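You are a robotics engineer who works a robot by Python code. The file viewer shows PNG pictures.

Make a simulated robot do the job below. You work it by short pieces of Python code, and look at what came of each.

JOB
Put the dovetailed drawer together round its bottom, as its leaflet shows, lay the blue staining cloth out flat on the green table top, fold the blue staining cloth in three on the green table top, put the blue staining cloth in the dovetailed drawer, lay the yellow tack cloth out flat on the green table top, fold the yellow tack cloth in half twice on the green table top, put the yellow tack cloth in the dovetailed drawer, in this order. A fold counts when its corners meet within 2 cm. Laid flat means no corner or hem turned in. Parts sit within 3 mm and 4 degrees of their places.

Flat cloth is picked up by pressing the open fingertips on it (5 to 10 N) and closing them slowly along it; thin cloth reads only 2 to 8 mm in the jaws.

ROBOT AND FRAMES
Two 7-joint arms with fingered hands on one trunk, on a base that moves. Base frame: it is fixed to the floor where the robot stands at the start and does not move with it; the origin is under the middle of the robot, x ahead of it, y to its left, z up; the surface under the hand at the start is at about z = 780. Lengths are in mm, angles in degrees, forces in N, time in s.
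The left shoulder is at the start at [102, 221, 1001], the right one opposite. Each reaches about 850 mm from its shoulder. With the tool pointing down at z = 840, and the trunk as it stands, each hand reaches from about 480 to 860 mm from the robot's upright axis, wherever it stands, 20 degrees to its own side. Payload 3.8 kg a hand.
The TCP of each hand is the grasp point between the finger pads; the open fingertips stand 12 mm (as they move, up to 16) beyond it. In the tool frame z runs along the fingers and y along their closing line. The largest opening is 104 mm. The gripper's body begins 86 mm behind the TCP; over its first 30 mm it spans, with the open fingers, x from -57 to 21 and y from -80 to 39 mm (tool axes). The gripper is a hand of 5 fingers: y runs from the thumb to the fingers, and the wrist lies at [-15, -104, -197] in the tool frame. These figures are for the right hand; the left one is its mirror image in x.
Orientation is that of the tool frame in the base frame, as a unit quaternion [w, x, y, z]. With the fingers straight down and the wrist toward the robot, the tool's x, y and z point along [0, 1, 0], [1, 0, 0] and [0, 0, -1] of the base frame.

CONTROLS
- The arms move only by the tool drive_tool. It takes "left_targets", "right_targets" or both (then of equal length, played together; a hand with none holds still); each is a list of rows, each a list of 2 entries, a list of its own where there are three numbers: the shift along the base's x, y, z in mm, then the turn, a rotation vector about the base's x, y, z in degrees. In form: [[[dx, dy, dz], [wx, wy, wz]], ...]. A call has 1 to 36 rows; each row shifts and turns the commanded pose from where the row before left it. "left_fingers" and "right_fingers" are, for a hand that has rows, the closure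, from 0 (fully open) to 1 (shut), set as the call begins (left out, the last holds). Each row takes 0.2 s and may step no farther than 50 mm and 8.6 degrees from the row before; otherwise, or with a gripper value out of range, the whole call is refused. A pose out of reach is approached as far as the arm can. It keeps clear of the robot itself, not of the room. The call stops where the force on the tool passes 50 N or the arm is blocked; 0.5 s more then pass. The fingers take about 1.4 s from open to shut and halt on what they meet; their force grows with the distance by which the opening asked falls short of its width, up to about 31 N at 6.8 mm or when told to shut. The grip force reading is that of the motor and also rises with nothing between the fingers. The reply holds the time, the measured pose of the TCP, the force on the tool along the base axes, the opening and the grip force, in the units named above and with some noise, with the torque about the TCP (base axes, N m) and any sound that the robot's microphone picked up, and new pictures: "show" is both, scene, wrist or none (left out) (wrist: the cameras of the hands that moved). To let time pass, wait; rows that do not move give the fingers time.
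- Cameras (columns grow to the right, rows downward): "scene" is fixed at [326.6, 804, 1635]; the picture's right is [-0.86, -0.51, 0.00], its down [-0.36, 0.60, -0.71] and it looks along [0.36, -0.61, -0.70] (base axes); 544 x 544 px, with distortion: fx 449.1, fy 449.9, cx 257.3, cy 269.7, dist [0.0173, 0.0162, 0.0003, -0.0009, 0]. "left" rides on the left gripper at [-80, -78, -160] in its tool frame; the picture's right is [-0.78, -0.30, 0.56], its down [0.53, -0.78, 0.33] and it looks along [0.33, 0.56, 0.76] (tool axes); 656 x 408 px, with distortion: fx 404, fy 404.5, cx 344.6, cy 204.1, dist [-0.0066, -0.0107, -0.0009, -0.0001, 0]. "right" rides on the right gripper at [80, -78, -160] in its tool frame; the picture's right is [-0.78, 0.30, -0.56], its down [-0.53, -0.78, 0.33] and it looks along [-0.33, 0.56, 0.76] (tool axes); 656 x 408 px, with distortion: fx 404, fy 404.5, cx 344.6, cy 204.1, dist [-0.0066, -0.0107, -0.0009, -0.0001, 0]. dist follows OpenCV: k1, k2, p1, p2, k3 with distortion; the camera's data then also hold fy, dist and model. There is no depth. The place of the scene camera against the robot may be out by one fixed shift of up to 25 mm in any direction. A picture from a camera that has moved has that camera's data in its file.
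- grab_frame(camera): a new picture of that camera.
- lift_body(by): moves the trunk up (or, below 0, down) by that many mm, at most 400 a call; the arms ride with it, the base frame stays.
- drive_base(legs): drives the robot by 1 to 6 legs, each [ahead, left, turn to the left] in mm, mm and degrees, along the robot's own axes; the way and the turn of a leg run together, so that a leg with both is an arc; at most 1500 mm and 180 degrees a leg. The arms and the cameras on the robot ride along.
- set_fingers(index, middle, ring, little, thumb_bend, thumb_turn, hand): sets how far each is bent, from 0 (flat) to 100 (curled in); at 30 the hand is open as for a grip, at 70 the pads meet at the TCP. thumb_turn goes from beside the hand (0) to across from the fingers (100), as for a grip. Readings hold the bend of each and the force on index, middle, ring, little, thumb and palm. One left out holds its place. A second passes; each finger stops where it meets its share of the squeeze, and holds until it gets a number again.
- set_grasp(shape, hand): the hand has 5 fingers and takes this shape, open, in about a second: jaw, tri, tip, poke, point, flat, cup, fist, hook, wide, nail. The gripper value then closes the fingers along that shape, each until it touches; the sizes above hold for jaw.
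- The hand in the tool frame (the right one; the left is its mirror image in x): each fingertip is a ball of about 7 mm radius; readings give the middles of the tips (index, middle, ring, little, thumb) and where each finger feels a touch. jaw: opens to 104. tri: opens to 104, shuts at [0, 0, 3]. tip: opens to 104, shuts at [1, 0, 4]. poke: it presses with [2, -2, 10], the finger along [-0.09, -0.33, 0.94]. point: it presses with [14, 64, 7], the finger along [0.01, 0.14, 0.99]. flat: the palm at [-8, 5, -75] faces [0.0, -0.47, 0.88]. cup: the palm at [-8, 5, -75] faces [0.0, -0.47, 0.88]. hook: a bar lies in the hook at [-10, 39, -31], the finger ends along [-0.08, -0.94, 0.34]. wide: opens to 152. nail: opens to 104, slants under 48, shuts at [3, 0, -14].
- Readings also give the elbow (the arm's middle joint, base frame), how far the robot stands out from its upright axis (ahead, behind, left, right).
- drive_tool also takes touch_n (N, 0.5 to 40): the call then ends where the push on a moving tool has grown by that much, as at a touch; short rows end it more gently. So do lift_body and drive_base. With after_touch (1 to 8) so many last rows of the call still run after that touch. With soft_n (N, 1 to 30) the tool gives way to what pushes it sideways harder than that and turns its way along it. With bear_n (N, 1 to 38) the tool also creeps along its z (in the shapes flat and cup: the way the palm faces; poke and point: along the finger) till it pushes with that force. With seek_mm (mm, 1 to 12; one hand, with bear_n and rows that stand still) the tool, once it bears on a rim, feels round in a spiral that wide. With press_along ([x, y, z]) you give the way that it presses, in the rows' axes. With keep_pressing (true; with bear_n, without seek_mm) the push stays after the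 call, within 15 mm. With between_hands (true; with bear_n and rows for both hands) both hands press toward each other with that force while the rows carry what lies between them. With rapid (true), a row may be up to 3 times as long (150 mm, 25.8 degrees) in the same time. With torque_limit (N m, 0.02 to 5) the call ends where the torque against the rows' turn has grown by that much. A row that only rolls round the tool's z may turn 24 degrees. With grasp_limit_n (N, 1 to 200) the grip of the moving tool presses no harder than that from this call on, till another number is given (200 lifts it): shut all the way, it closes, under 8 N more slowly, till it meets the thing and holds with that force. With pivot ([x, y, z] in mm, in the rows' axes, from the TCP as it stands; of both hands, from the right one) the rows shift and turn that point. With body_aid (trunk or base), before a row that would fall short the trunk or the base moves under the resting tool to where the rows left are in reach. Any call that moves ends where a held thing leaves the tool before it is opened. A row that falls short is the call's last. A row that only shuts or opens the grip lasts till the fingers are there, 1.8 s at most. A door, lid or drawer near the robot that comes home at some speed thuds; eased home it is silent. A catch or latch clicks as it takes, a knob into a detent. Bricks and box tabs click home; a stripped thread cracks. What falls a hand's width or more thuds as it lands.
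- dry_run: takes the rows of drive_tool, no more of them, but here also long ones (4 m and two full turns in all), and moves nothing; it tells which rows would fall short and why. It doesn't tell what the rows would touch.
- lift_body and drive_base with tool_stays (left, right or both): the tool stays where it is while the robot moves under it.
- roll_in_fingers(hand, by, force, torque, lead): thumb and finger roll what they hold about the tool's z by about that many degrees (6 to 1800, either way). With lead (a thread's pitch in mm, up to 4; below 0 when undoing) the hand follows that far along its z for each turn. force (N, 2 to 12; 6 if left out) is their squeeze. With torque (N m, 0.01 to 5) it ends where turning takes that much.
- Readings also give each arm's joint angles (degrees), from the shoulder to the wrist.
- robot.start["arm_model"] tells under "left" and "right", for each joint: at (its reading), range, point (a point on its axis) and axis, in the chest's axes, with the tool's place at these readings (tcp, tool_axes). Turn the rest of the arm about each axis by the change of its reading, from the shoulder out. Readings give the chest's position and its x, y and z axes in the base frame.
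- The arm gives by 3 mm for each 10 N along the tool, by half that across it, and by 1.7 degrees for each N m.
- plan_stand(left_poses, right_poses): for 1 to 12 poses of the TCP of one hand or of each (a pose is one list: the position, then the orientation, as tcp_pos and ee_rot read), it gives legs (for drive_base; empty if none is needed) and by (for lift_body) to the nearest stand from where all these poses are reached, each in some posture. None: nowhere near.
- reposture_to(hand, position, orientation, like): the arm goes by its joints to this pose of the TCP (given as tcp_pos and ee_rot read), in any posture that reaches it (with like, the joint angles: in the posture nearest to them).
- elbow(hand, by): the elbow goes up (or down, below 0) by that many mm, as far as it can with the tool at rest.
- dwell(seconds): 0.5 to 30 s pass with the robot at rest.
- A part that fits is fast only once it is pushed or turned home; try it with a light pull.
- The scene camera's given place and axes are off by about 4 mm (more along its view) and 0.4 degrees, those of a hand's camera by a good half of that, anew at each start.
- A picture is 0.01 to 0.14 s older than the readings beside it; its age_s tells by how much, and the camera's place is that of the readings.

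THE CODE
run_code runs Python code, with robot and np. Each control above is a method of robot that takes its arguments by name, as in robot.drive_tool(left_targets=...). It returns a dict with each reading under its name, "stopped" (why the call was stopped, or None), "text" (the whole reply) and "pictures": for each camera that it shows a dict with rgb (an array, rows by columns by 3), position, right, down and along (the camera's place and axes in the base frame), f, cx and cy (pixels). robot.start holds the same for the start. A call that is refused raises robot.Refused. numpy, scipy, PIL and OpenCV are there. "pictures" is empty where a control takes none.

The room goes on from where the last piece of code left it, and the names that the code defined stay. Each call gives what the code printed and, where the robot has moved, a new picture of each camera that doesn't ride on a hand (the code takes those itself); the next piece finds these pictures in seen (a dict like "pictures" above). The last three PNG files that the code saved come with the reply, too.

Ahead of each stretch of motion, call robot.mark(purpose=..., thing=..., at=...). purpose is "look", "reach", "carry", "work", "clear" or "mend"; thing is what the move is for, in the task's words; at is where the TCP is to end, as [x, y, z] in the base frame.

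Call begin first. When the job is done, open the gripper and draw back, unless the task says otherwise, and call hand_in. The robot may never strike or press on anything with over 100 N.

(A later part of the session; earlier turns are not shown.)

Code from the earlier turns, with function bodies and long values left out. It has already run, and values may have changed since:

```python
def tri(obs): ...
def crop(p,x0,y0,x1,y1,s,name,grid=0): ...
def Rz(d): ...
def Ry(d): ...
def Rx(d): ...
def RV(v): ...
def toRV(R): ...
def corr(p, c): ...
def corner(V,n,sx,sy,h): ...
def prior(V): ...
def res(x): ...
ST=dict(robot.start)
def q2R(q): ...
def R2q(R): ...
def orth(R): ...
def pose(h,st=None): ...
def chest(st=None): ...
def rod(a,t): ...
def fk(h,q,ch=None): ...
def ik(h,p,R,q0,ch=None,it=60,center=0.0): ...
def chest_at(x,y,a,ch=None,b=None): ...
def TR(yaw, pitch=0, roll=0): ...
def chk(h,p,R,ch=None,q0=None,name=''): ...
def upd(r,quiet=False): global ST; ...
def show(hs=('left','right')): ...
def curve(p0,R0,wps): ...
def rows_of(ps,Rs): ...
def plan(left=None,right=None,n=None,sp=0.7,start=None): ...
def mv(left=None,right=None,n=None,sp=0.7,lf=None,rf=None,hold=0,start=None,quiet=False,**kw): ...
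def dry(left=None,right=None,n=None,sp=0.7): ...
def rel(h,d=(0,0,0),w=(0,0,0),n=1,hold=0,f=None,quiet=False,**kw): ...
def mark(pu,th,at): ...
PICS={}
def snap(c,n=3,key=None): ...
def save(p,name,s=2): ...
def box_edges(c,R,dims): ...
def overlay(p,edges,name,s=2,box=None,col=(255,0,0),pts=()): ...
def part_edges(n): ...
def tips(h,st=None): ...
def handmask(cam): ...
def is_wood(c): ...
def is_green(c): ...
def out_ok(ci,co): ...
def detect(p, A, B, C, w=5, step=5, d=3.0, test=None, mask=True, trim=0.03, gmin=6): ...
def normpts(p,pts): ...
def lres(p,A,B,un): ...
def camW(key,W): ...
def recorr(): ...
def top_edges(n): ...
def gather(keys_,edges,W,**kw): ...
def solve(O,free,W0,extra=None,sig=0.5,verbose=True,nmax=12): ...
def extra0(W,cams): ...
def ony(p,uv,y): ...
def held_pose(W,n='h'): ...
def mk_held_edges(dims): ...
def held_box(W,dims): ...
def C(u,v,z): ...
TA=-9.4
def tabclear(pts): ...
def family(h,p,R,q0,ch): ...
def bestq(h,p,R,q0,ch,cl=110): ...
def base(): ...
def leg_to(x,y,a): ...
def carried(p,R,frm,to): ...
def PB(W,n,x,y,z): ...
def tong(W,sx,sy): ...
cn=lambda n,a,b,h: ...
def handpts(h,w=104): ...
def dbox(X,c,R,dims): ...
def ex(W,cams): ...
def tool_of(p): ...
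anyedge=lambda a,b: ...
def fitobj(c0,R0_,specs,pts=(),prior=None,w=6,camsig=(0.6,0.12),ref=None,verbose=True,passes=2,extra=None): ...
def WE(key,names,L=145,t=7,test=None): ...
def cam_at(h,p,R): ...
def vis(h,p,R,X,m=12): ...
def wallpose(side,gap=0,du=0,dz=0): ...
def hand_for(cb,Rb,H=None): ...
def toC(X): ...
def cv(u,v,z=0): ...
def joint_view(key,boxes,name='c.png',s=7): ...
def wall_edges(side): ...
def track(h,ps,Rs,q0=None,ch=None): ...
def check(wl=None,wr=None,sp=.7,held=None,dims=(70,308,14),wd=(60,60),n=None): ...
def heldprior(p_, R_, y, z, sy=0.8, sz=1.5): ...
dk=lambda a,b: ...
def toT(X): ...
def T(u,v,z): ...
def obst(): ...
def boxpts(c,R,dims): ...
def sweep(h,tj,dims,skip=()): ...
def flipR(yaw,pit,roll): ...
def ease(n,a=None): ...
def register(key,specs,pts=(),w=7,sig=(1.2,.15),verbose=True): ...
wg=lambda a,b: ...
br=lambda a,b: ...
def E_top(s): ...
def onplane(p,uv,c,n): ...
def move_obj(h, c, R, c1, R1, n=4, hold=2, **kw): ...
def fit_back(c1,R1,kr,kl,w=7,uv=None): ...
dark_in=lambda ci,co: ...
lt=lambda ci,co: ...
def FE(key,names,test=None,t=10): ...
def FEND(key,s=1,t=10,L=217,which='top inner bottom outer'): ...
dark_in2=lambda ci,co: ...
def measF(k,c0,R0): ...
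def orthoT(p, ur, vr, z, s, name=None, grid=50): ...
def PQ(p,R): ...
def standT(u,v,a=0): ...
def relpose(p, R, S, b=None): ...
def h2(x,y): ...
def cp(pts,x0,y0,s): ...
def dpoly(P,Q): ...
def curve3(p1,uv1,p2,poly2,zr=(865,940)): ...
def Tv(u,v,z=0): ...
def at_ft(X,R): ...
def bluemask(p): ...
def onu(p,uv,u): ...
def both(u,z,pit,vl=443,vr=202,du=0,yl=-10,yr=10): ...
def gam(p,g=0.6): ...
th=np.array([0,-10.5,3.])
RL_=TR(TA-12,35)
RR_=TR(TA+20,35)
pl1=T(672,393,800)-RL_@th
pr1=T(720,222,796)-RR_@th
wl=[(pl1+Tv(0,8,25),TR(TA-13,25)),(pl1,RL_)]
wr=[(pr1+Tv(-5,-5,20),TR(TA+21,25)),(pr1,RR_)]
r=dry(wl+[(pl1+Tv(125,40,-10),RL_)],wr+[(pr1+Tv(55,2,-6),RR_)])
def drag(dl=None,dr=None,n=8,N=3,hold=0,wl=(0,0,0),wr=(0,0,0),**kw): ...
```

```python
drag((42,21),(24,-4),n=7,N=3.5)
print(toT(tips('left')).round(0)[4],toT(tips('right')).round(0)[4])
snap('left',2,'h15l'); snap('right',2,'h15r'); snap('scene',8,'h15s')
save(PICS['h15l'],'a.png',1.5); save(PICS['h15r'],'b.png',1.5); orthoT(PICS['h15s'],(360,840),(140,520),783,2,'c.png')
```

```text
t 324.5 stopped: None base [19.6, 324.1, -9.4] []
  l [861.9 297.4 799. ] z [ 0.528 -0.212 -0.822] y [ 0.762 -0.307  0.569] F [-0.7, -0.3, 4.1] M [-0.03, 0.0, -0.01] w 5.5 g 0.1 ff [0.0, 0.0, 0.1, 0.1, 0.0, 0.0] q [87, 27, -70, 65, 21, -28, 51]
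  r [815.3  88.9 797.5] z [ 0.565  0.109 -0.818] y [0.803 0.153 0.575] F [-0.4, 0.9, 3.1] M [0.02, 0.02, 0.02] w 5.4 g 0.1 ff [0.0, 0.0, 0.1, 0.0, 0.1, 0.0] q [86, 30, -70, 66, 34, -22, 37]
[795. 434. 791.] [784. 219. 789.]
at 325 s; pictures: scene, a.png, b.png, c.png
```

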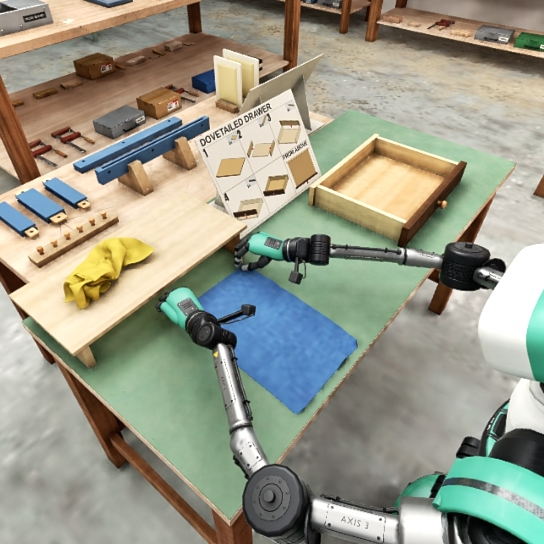

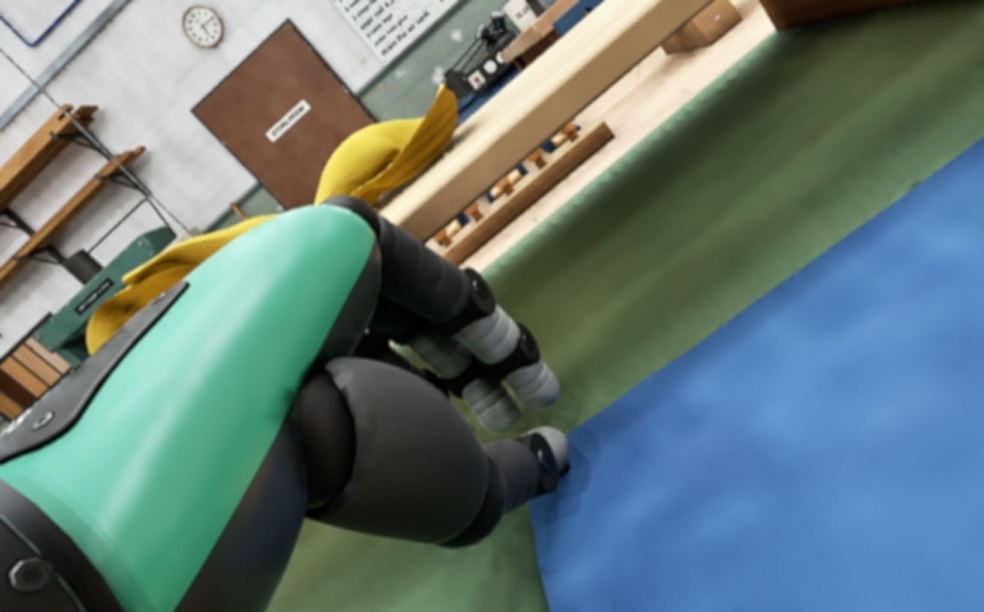

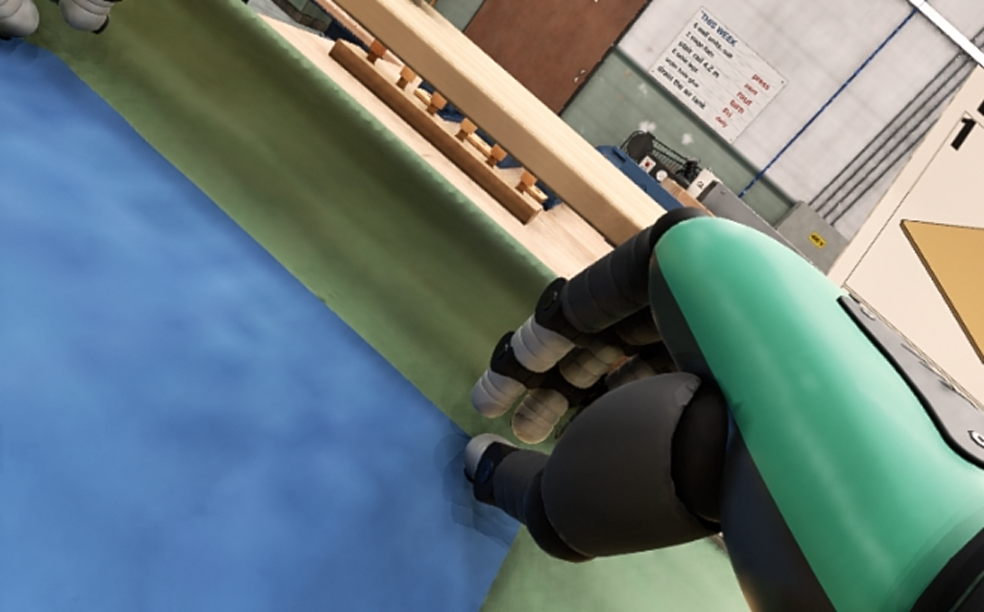

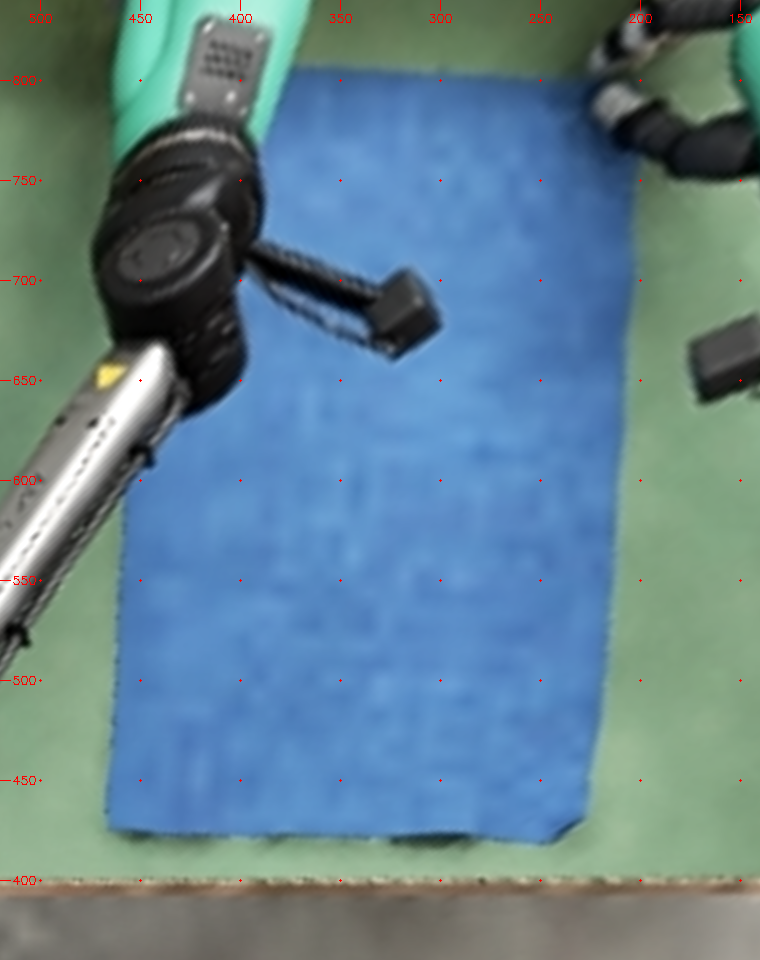

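```python
wl=[(T(790,436,835),TR(TA-12,32)),(T(690,470,870),TR(TA-12,20))]; wr=[(T(780,215,835),TR(TA+18,32)),(T(690,190,870),TR(TA+14,20))]
tj=check(wl,wr,wd=(5,5))
mark('clear','blue staining cloth',wl[-1][0])
mv(wl,wr,n=8,lf=0.7,rf=0.7,hold=1)
snap('left',6,'h16l'); snap('right',6,'h16r'); snap('scene',10,'h16s')
orthoT(PICS['h16l'],(680,840),(300,480),782,5,'a.png',10); orthoT(PICS['h16r'],(680,840),(170,350),782,5,'b.png',10); orthoT(PICS['h16s'],(360,840),(140,520),783,2,'c.png')
S3=standT(-180,345); ch3=chest_at(*S3)
for u,z,pit in [(440,790,40),(392,785,40),(392,785,45),(280,805,0),(395,900,0),(495,805,0),(520,805,-15),(395,785,50)]:
    ql=ik('left',T(u,450,z),TR(TA-8,pit),ST['left_joint angles'],ch3); qr=ik('right',T(u,245,z),TR(TA+8,pit),ST['right_joint angles'],ch3)
    print(u,z,pit,ql[0].round(0),round(ql[1]),round(ql[3]),round(tabclear(ql[4])),qr[0].round(0),round(qr[1]),round(qr[3]))
```

```text
left rows 6 maxerr 0 min margin 49 elbow clear 121 end q [ 96.  46. -71.  95.  46. -55.  44.] [406. 678. 962.]
right rows 6 maxerr 0 min margin 50 elbow clear 118 end q [ 95.  44. -69.  94.  46. -55.  41.] [ 276. -128.  956.]
hand-hand [149, 147, 146, 150, 160, 174, 182]
t 326.7 stopped: None base [19.7, 324.1, -9.4] []
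  l [761.7 349.8 868.7] z [ 0.323 -0.128 -0.938] y [ 0.872 -0.344  0.347] F [-0.6, -0.6, 0.0] M [0.03, 0.01, -0.03] w 33.8 g 0.1 ff [0.1, 0.0, 0.0, 0.0, 0.1, 0.1] q [95, 46, -70, 95, 46, -55, 43]
  r [713.4  73.2 868.5] z [ 0.343  0.028 -0.939] y [0.936 0.07  0.344] F [-0.4, 0.8, 0.7] M [-0.01, 0.0, -0.01] w 31.6 g 0.0 ff [0.1, 0.1, 0.1, 0.0, 0.0, 0.0] q [94, 44, -68, 94, 46, -55, 41]
440 790 40 [ 71.  54. -73. 124. -11. -60.  82.] 0 20 175 [ 69.  52. -72. 123. -11. -60.  81.] 0 21
392 785 40 [ 68.  58. -75. 133. -16. -65.  85.] 0 11 215 [ 66.  56. -74. 132. -16. -65.  84.] 0 12
392 785 45 [ 64.  58. -75. 132. -25. -64.  89.] 0 12 214 [ 62.  56. -74. 132. -25. -64.  87.] 0 12
280 805 0 [ 90.  57. -72. 140.  50. -88.  71.] 0 4 303 [ 89.  55. -71. 140.  49. -89.  71.] 0 4
395 900 0 [103.  46. -67. 114.  62. -88.  55.] 0 27 308 [102.  44. -66. 113.  61. -89.  55.] 0 26
495 805 0 [ 96.  37. -73.  91.  54. -73.  46.] 0 42 215 [ 95.  35. -72.  91.  53. -73.  46.] 0 42
520 805 -15 [102.  24. -74.  65.  67. -80.  32.] 0 35 224 [102.  22. -73.  64.  66. -81.  32.] 0 34
395 785 50 [ 60.  57. -74. 130. -35. -63.  93.] 0 14 210 [ 59.  55. -73. 130. -35. -63.  91.] 0 14
at 327 s; pictures: scene, a.png, b.png, c.png
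```

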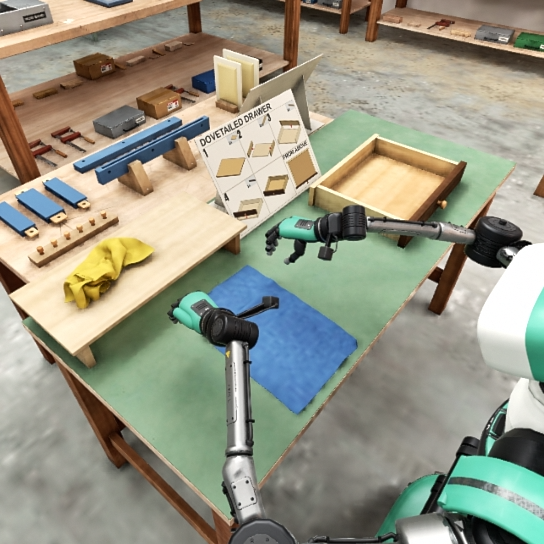

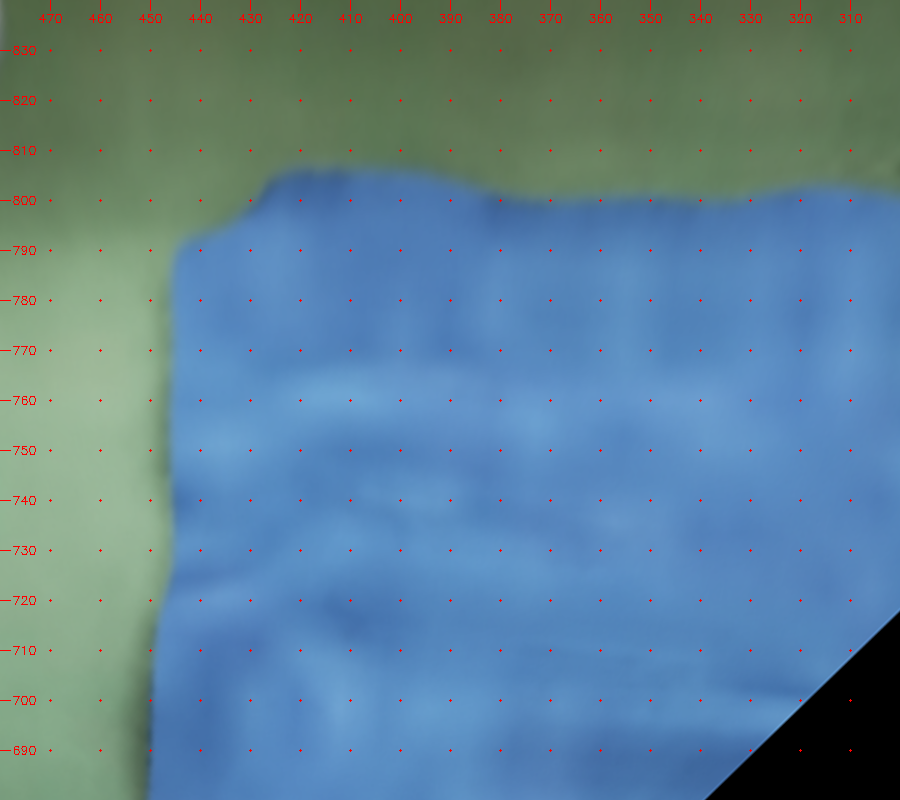

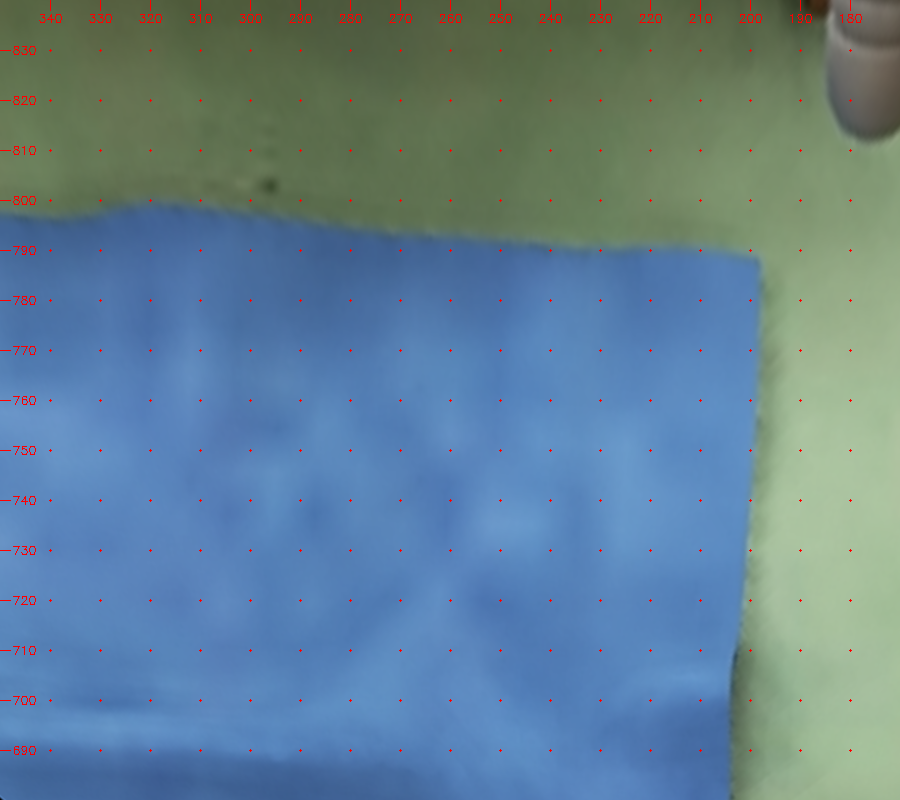

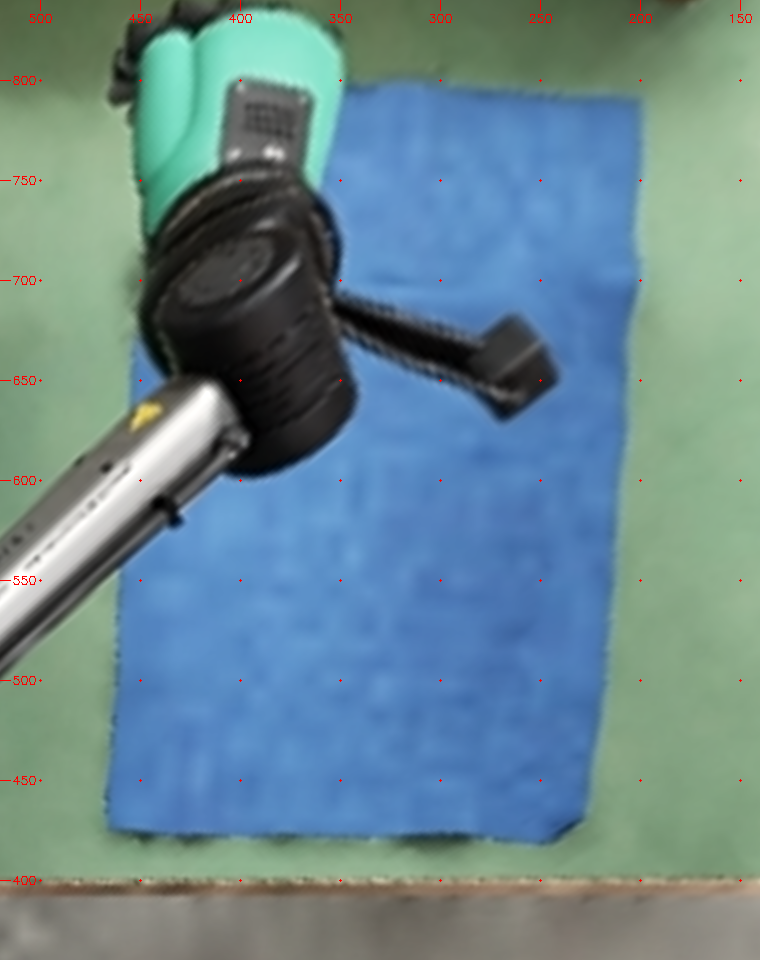

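```python
wr=[(T(560,190,865),TR(TA+14,8)),(T(452,205,822),TR(TA+14,0))]
tj=check(None,wr,wd=(30,30)); r=dry(None,wr)
mark('reach','blue staining cloth',wr[-1][0])
mv(None,wr,sp=.6,hold=1)
snap('right',10,'h17r'); snap('scene',20,'h17s')
save(gam(PICS['h17r'],.8),'a.png',2); orthoT(gam(PICS['h17r'],.8),(395,470),(205,290),782,11,'b.png',10); crop(PICS['h17s'],335,325,370,365,20,'c.png',5)
```

```text
right rows 9 maxerr 0 min margin 9 elbow clear 192 end q [ 92.  60. -69. 135.  56. -81.  59.] [ 209. -173.  962.]
hand-hand [183, 183, 186, 192, 200, 210, 212, 213, 218, 221]
9 rows; every row is in reach
right fingertips at the last pose, as now bent (base frame): [[501.0, 137.0, 818.0], [501.0, 120.0, 818.0], [504.0, 104.0, 822.0], [507.0, 89.0, 834.0], [455.0, 127.0, 819.0]]
t 329.3 stopped: None base [19.6, 324.1, -9.4] []
  r [478.8 129.4 821.1] z [ 0.003  0.    -1.   ] y [0.997 0.081 0.003] F [-0.3, -0.2, 0.1] M [-0.03, -0.02, -0.01] w 31.6 g 0.0 ff [0.1, 0.0, 0.0, 0.1, 0.0, 0.0] q [92, 60, -69, 135, 56, -81, 60]
at 329 s; pictures: scene, a.png, b.png, c.png
```

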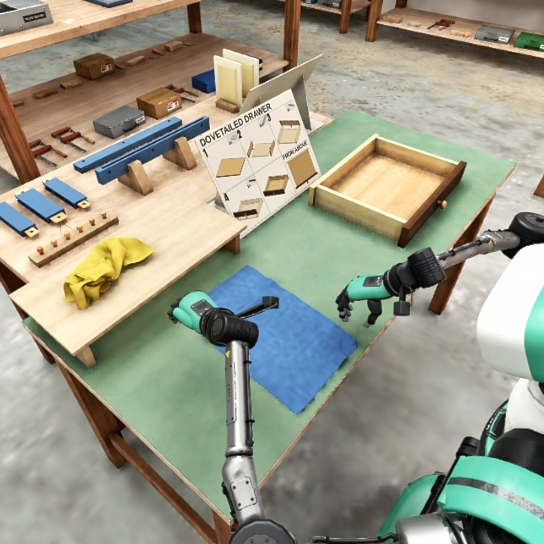

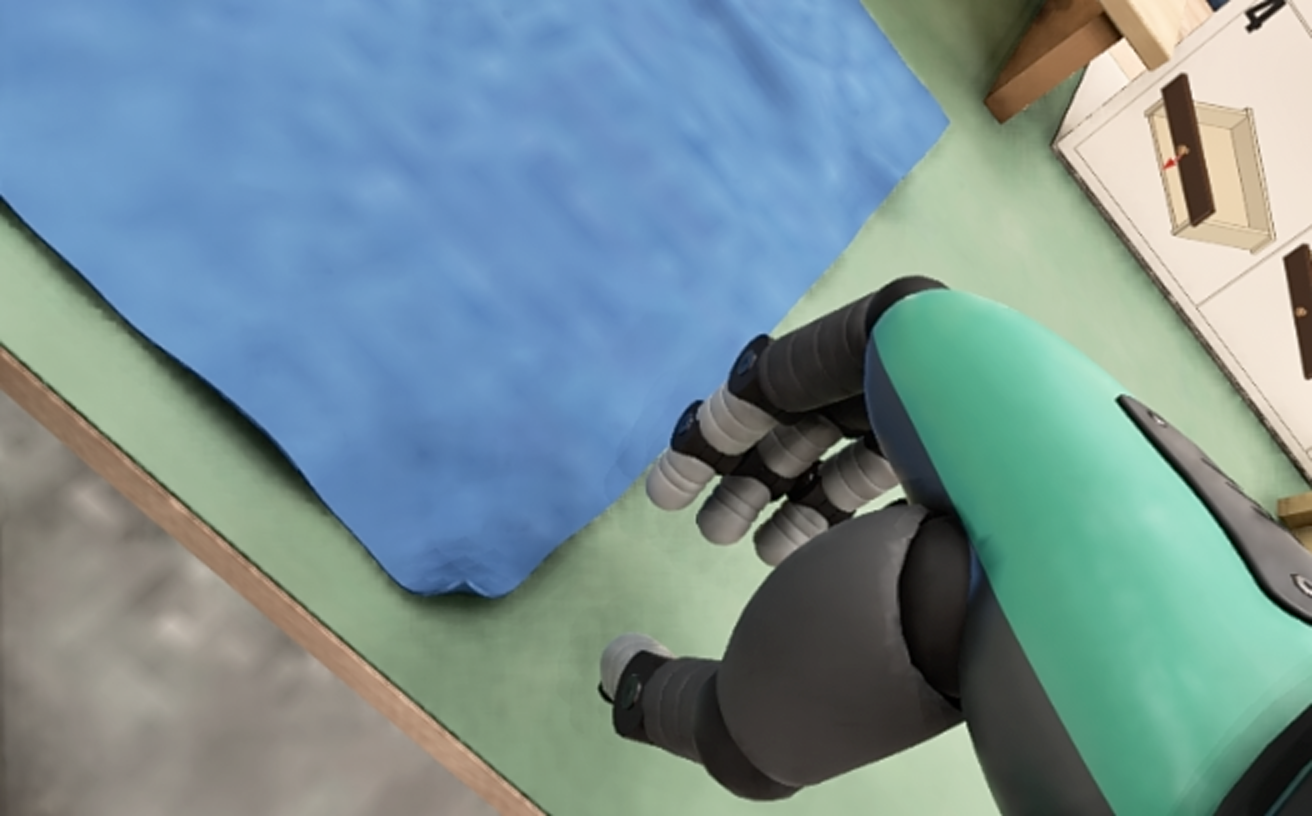

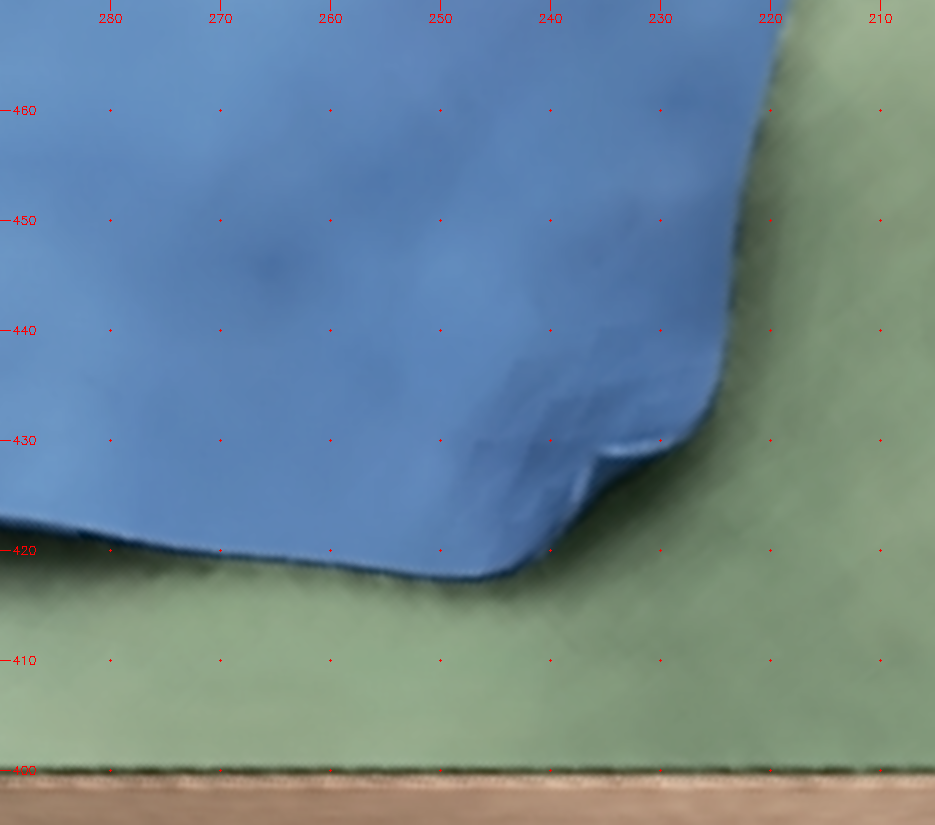

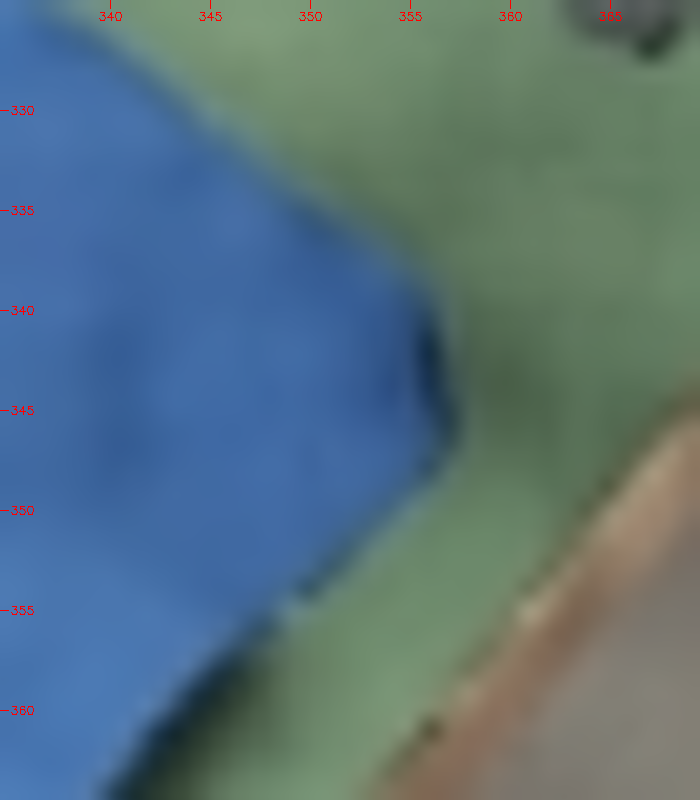

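```python
RW=TR(TA+20,-4); ix=np.array(ST['right_fingertips'][0])
def P_(u,v,z): return (T(u,v,z)-RW@ix,RW)
wr=[P_(447,246,806),P_(441,246,792),P_(430,237,791.5),P_(420,229,791)]
r=dry(None,wr)
if 'every row is in reach' in r['text']:
    mark('work','blue staining cloth',wr[-1][0])
    mv(None,wr,n=9,hold=0); print(toT(tips('right')).round(1))
    rel('right',(0,0,-3),n=1,hold=3,bear_n=4); print(toT(tips('right')).round(1))
    snap('right',3,'h18r')
    mv(None,[(pose('right')[0]+[0,0,14],RW),(T(440,190,835),TR(TA+14,0))],n=5,hold=2)
    snap('right',8,'h19r')
    save(gam(PICS['h18r'],.8),'a.png',1.5); save(gam(PICS['h19r'],.8),'b.png',1.5); orthoT(gam(PICS['h19r'],.8),(395,470),(205,290),782,11,'c.png',10)
```

```text
4 rows; every row is in reach
right fingertips at the last pose, as now bent (base frame): [[451.0, 157.0, 790.0], [454.0, 140.0, 791.0], [458.0, 125.0, 795.0], [464.0, 111.0, 806.0], [407.0, 143.0, 795.0]]
t 331.4 stopped: None base [19.6, 324.1, -9.4] []
  r [430.7 146.1 796.6] z [-0.068 -0.013 -0.998] y [ 0.981  0.181 -0.07 ] F [-0.1, -0.1, 0.2] M [0.02, -0.01, -0.02] w 31.6 g 0.1 ff [0.0, 0.0, 0.1, 0.0, 0.1, 0.1] q [89, 61, -70, 142, 58, -81, 58]
[[420.5 227.6 792.2]
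 [425.4 211.5 790.6]
 [432.3 197.4 794.9]
 [439.8 183.9 806.5]
 [378.3 206.7 795.2]]
t 332.4 stopped: None base [19.6, 324.1, -9.4] []
  r [431.8 147.5 794.3] z [-0.061 -0.011 -0.998] y [ 0.981  0.183 -0.062] F [1.1, -0.2, 5.1] M [0.03, -0.12, -0.03] w 32.1 g 0.1 ff [0.0, 0.0, 0.0, 0.0, 0.0, 0.0] q [88, 62, -71, 142, 57, -80, 58]
[[420.4 229.9 789. ]
 [426.3 213.1 788.4]
 [433.2 199.  792.7]
 [440.7 185.4 804.4]
 [379.2 208.2 792.7]]
t 334.1 stopped: None base [19.6, 324.1, -9.4] []
  r [464.7 114.7 831.8] z [-0.014 -0.006 -1.   ] y [ 0.996  0.086 -0.014] F [0.3, -0.2, 0.1] M [0.02, 0.01, -0.01] w 31.6 g 0.0 ff [0.0, 0.1, 0.0, 0.0, 0.0, 0.0] q [91, 64, -66, 138, 61, -82, 57]
at 334 s; pictures: scene, a.png, b.png, c.png
```

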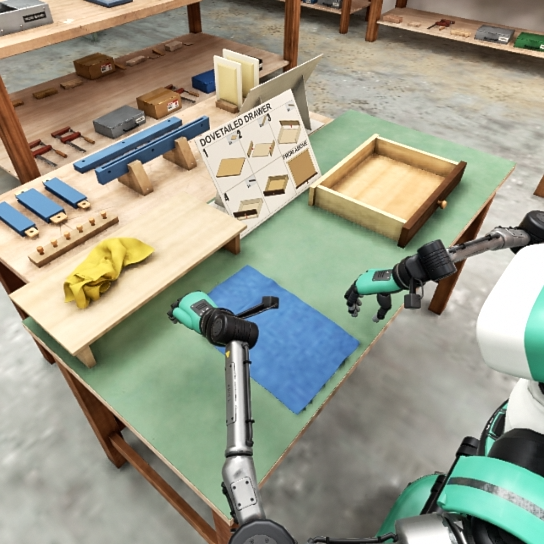

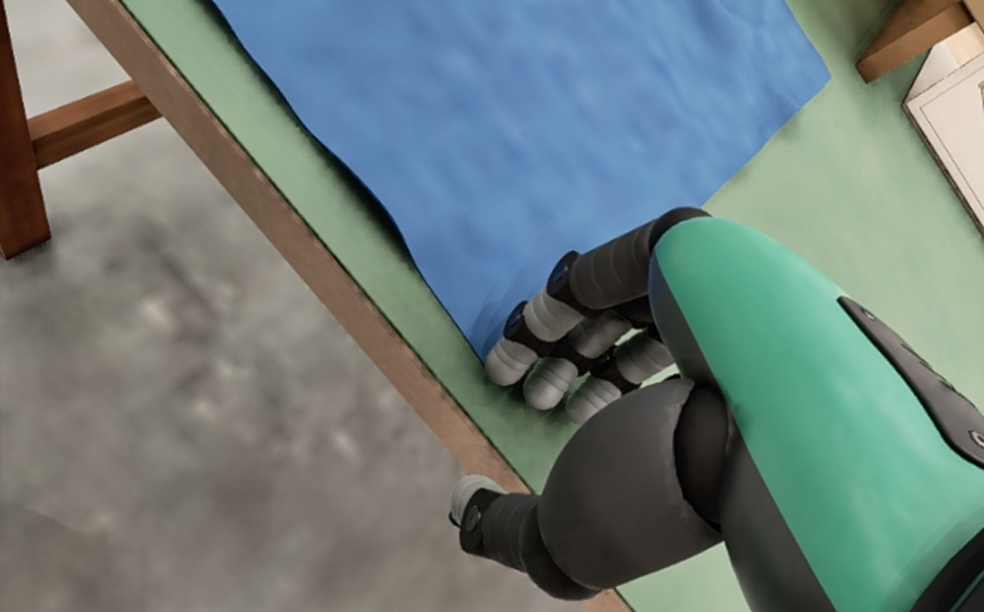

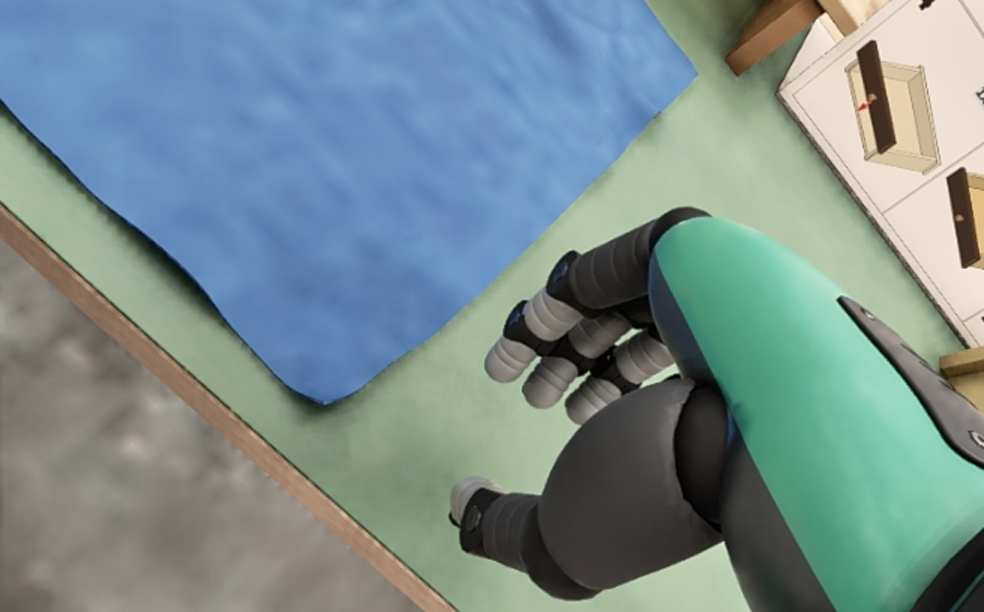

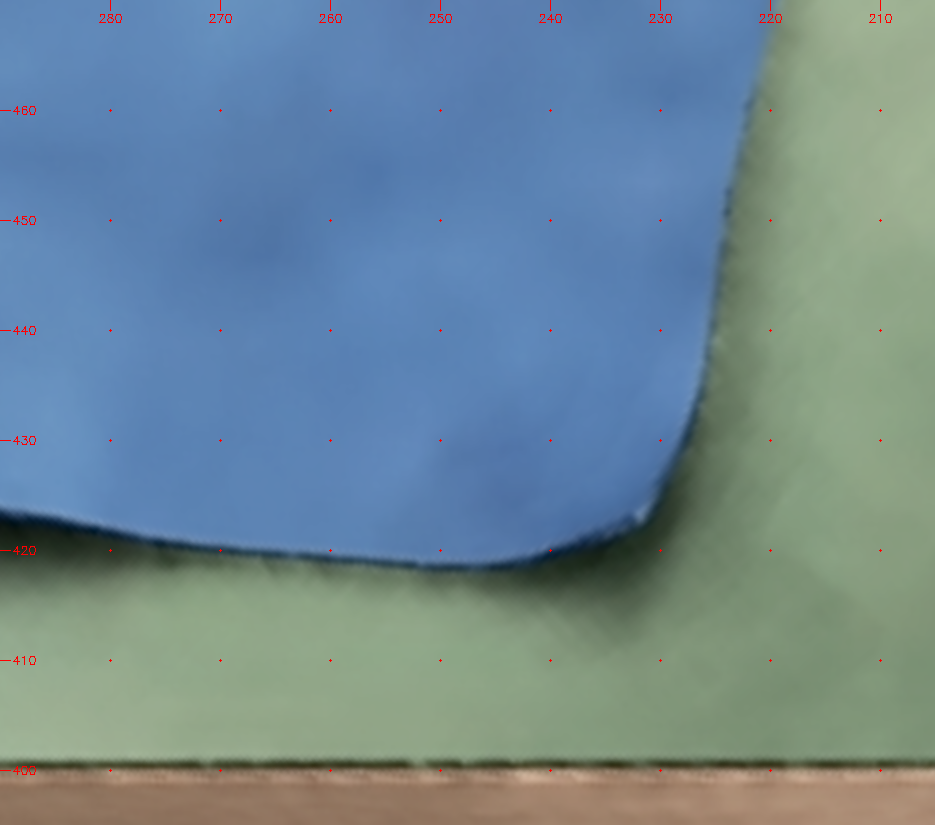

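```python
import inspect
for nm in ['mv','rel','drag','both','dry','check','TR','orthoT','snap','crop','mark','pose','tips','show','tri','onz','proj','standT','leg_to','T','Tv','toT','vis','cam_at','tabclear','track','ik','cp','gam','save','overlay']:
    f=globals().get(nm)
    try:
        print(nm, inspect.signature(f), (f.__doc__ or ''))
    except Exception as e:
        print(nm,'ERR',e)
ps=snap('scene',3,'s0'); pl=snap('left',3,'l0'); pr=snap('right',3,'r0')
orthoT(ps,(380,1080),(100,720),781,1.4,'o_scene.png',50)
save(pl,'l.png') if False else None
print(type(pl), pl.keys())
```

```text
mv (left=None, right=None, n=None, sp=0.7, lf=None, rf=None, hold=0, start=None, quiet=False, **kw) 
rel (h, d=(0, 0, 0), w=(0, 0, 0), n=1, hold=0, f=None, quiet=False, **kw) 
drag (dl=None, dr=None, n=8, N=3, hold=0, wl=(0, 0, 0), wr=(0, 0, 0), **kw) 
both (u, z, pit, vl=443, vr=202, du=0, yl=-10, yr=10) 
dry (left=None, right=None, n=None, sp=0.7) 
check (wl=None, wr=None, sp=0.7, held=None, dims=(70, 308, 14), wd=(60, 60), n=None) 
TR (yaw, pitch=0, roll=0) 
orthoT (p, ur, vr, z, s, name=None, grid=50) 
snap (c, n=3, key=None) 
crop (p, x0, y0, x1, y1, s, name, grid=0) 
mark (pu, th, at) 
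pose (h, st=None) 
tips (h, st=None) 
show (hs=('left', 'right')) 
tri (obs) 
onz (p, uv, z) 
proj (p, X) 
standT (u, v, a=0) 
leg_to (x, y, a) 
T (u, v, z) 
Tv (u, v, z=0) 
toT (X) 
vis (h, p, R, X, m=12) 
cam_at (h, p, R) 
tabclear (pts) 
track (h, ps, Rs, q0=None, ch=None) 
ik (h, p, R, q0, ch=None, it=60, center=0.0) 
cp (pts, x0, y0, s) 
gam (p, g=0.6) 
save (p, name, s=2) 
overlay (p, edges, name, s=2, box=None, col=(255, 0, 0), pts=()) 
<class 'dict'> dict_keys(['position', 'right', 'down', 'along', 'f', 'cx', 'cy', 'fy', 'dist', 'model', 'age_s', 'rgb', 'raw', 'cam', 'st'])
at 334 s; pictures: o_scene.png
```

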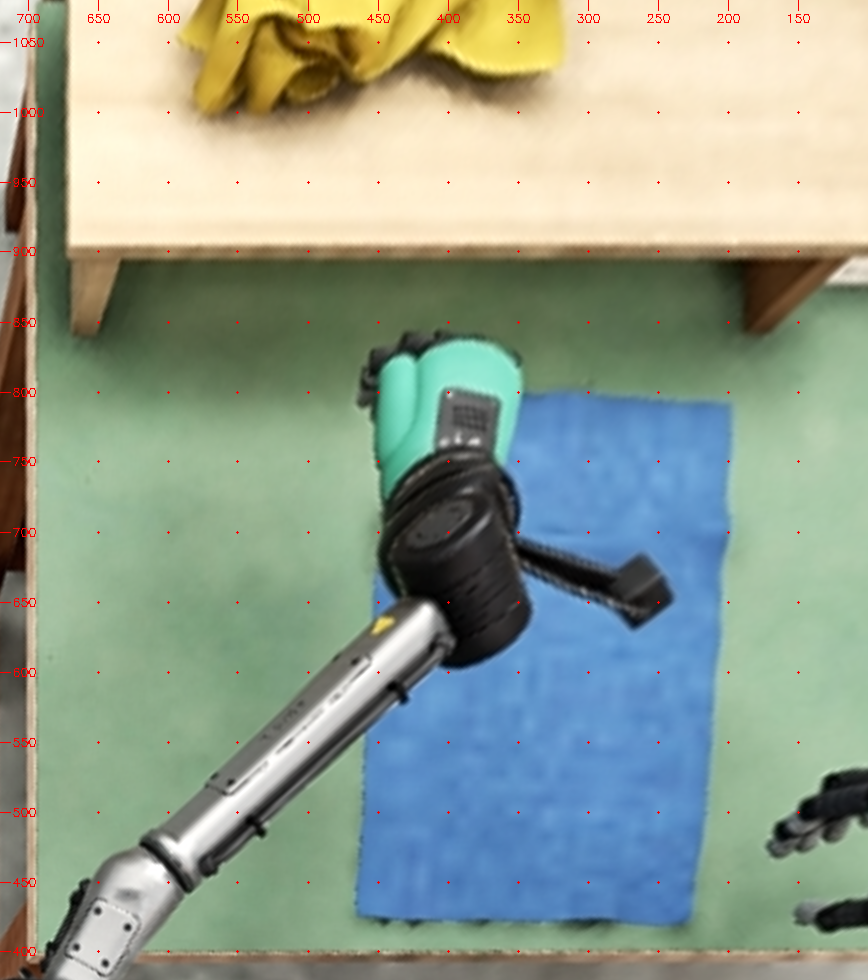

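```python
save(pl,'l.png',2)
orthoT(pl,(740,840),(390,490),781,8,'o_A.png',10)
save(ps,'s.png',2)
show()
print(toT(pose('left')[0]), toT(pose('right')[0]))
print(ST.keys())
```

```text
t 334.1 stopped: None base [19.6, 324.1, -9.4] []
  l [760.9 351.1 869.5] z [ 0.323 -0.127 -0.938] y [ 0.873 -0.341  0.347] F [0.6, 0.3, 0.4] M [0.01, -0.03, 0.0] w 33.8 g 0.1 ff [0.0, 0.0, 0.0, 0.1, 0.0, 0.0] q [95, 46, -69, 95, 46, -55, 43]
  r [464.7 114.7 831.8] z [-0.014 -0.006 -1.   ] y [ 0.996  0.086 -0.014] F [0.3, -0.2, 0.1] M [0.02, 0.01, -0.01] w 31.6 g 0.0 ff [0.0, 0.1, 0.0, 0.0, 0.0, 0.0] q [91, 64, -66, 138, 61, -82, 57]
[[693.33901242 470.66021061 869.5       ]] [[439.72659563 189.05740159 831.8       ]]
dict_keys(['stopped', 'text', 'time_s', 'left_tcp_pos', 'left_ee_rot', 'left_force', 'left_ft_torque', 'left_width', 'left_finger_force', 'left_shape', 'left_bend', 'left_finger forces', 'left_fingertips', 'left_joint angles', 'left_elbow', 'right_tcp_pos', 'right_ee_rot', 'right_force', 'right_ft_torque', 'right_width', 'right_finger_force', 'right_shape', 'right_bend', 'right_finger forces', 'right_fingertips', 'right_joint angles', 'right_elbow', 'trunk travel left (down, up)', 'robot x, y, heading', 'stands out', 'chest position', 'chest axes', 'pictures', 'arm_model', "left joints allow a turn about the tool's z of", 'left_touch', 'stopped in row 3 (left hand)', 'stopped in row 8 (left hand)', 'left_mean force', 'right_mean force', 'right hand out of reach, approached as far as the arm can', "right joints allow a turn about the tool's z of", 'right_touch', 'stopped in row 5 (left hand)', 'left_still pressing with', 'stopped in row 11 (right hand)', 'right_still pressing with', 'stopped in row 11 (left hand)', 'stopped in row 6 (left hand)', 'stopped in row 7 (left hand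)', 'stopped in row 8 (right hand)', 'stopped in row 4 (right hand)', 'stopped in row 17 (right hand)'])
at 334 s; pictures: l.png, o_A.png, s.png
```

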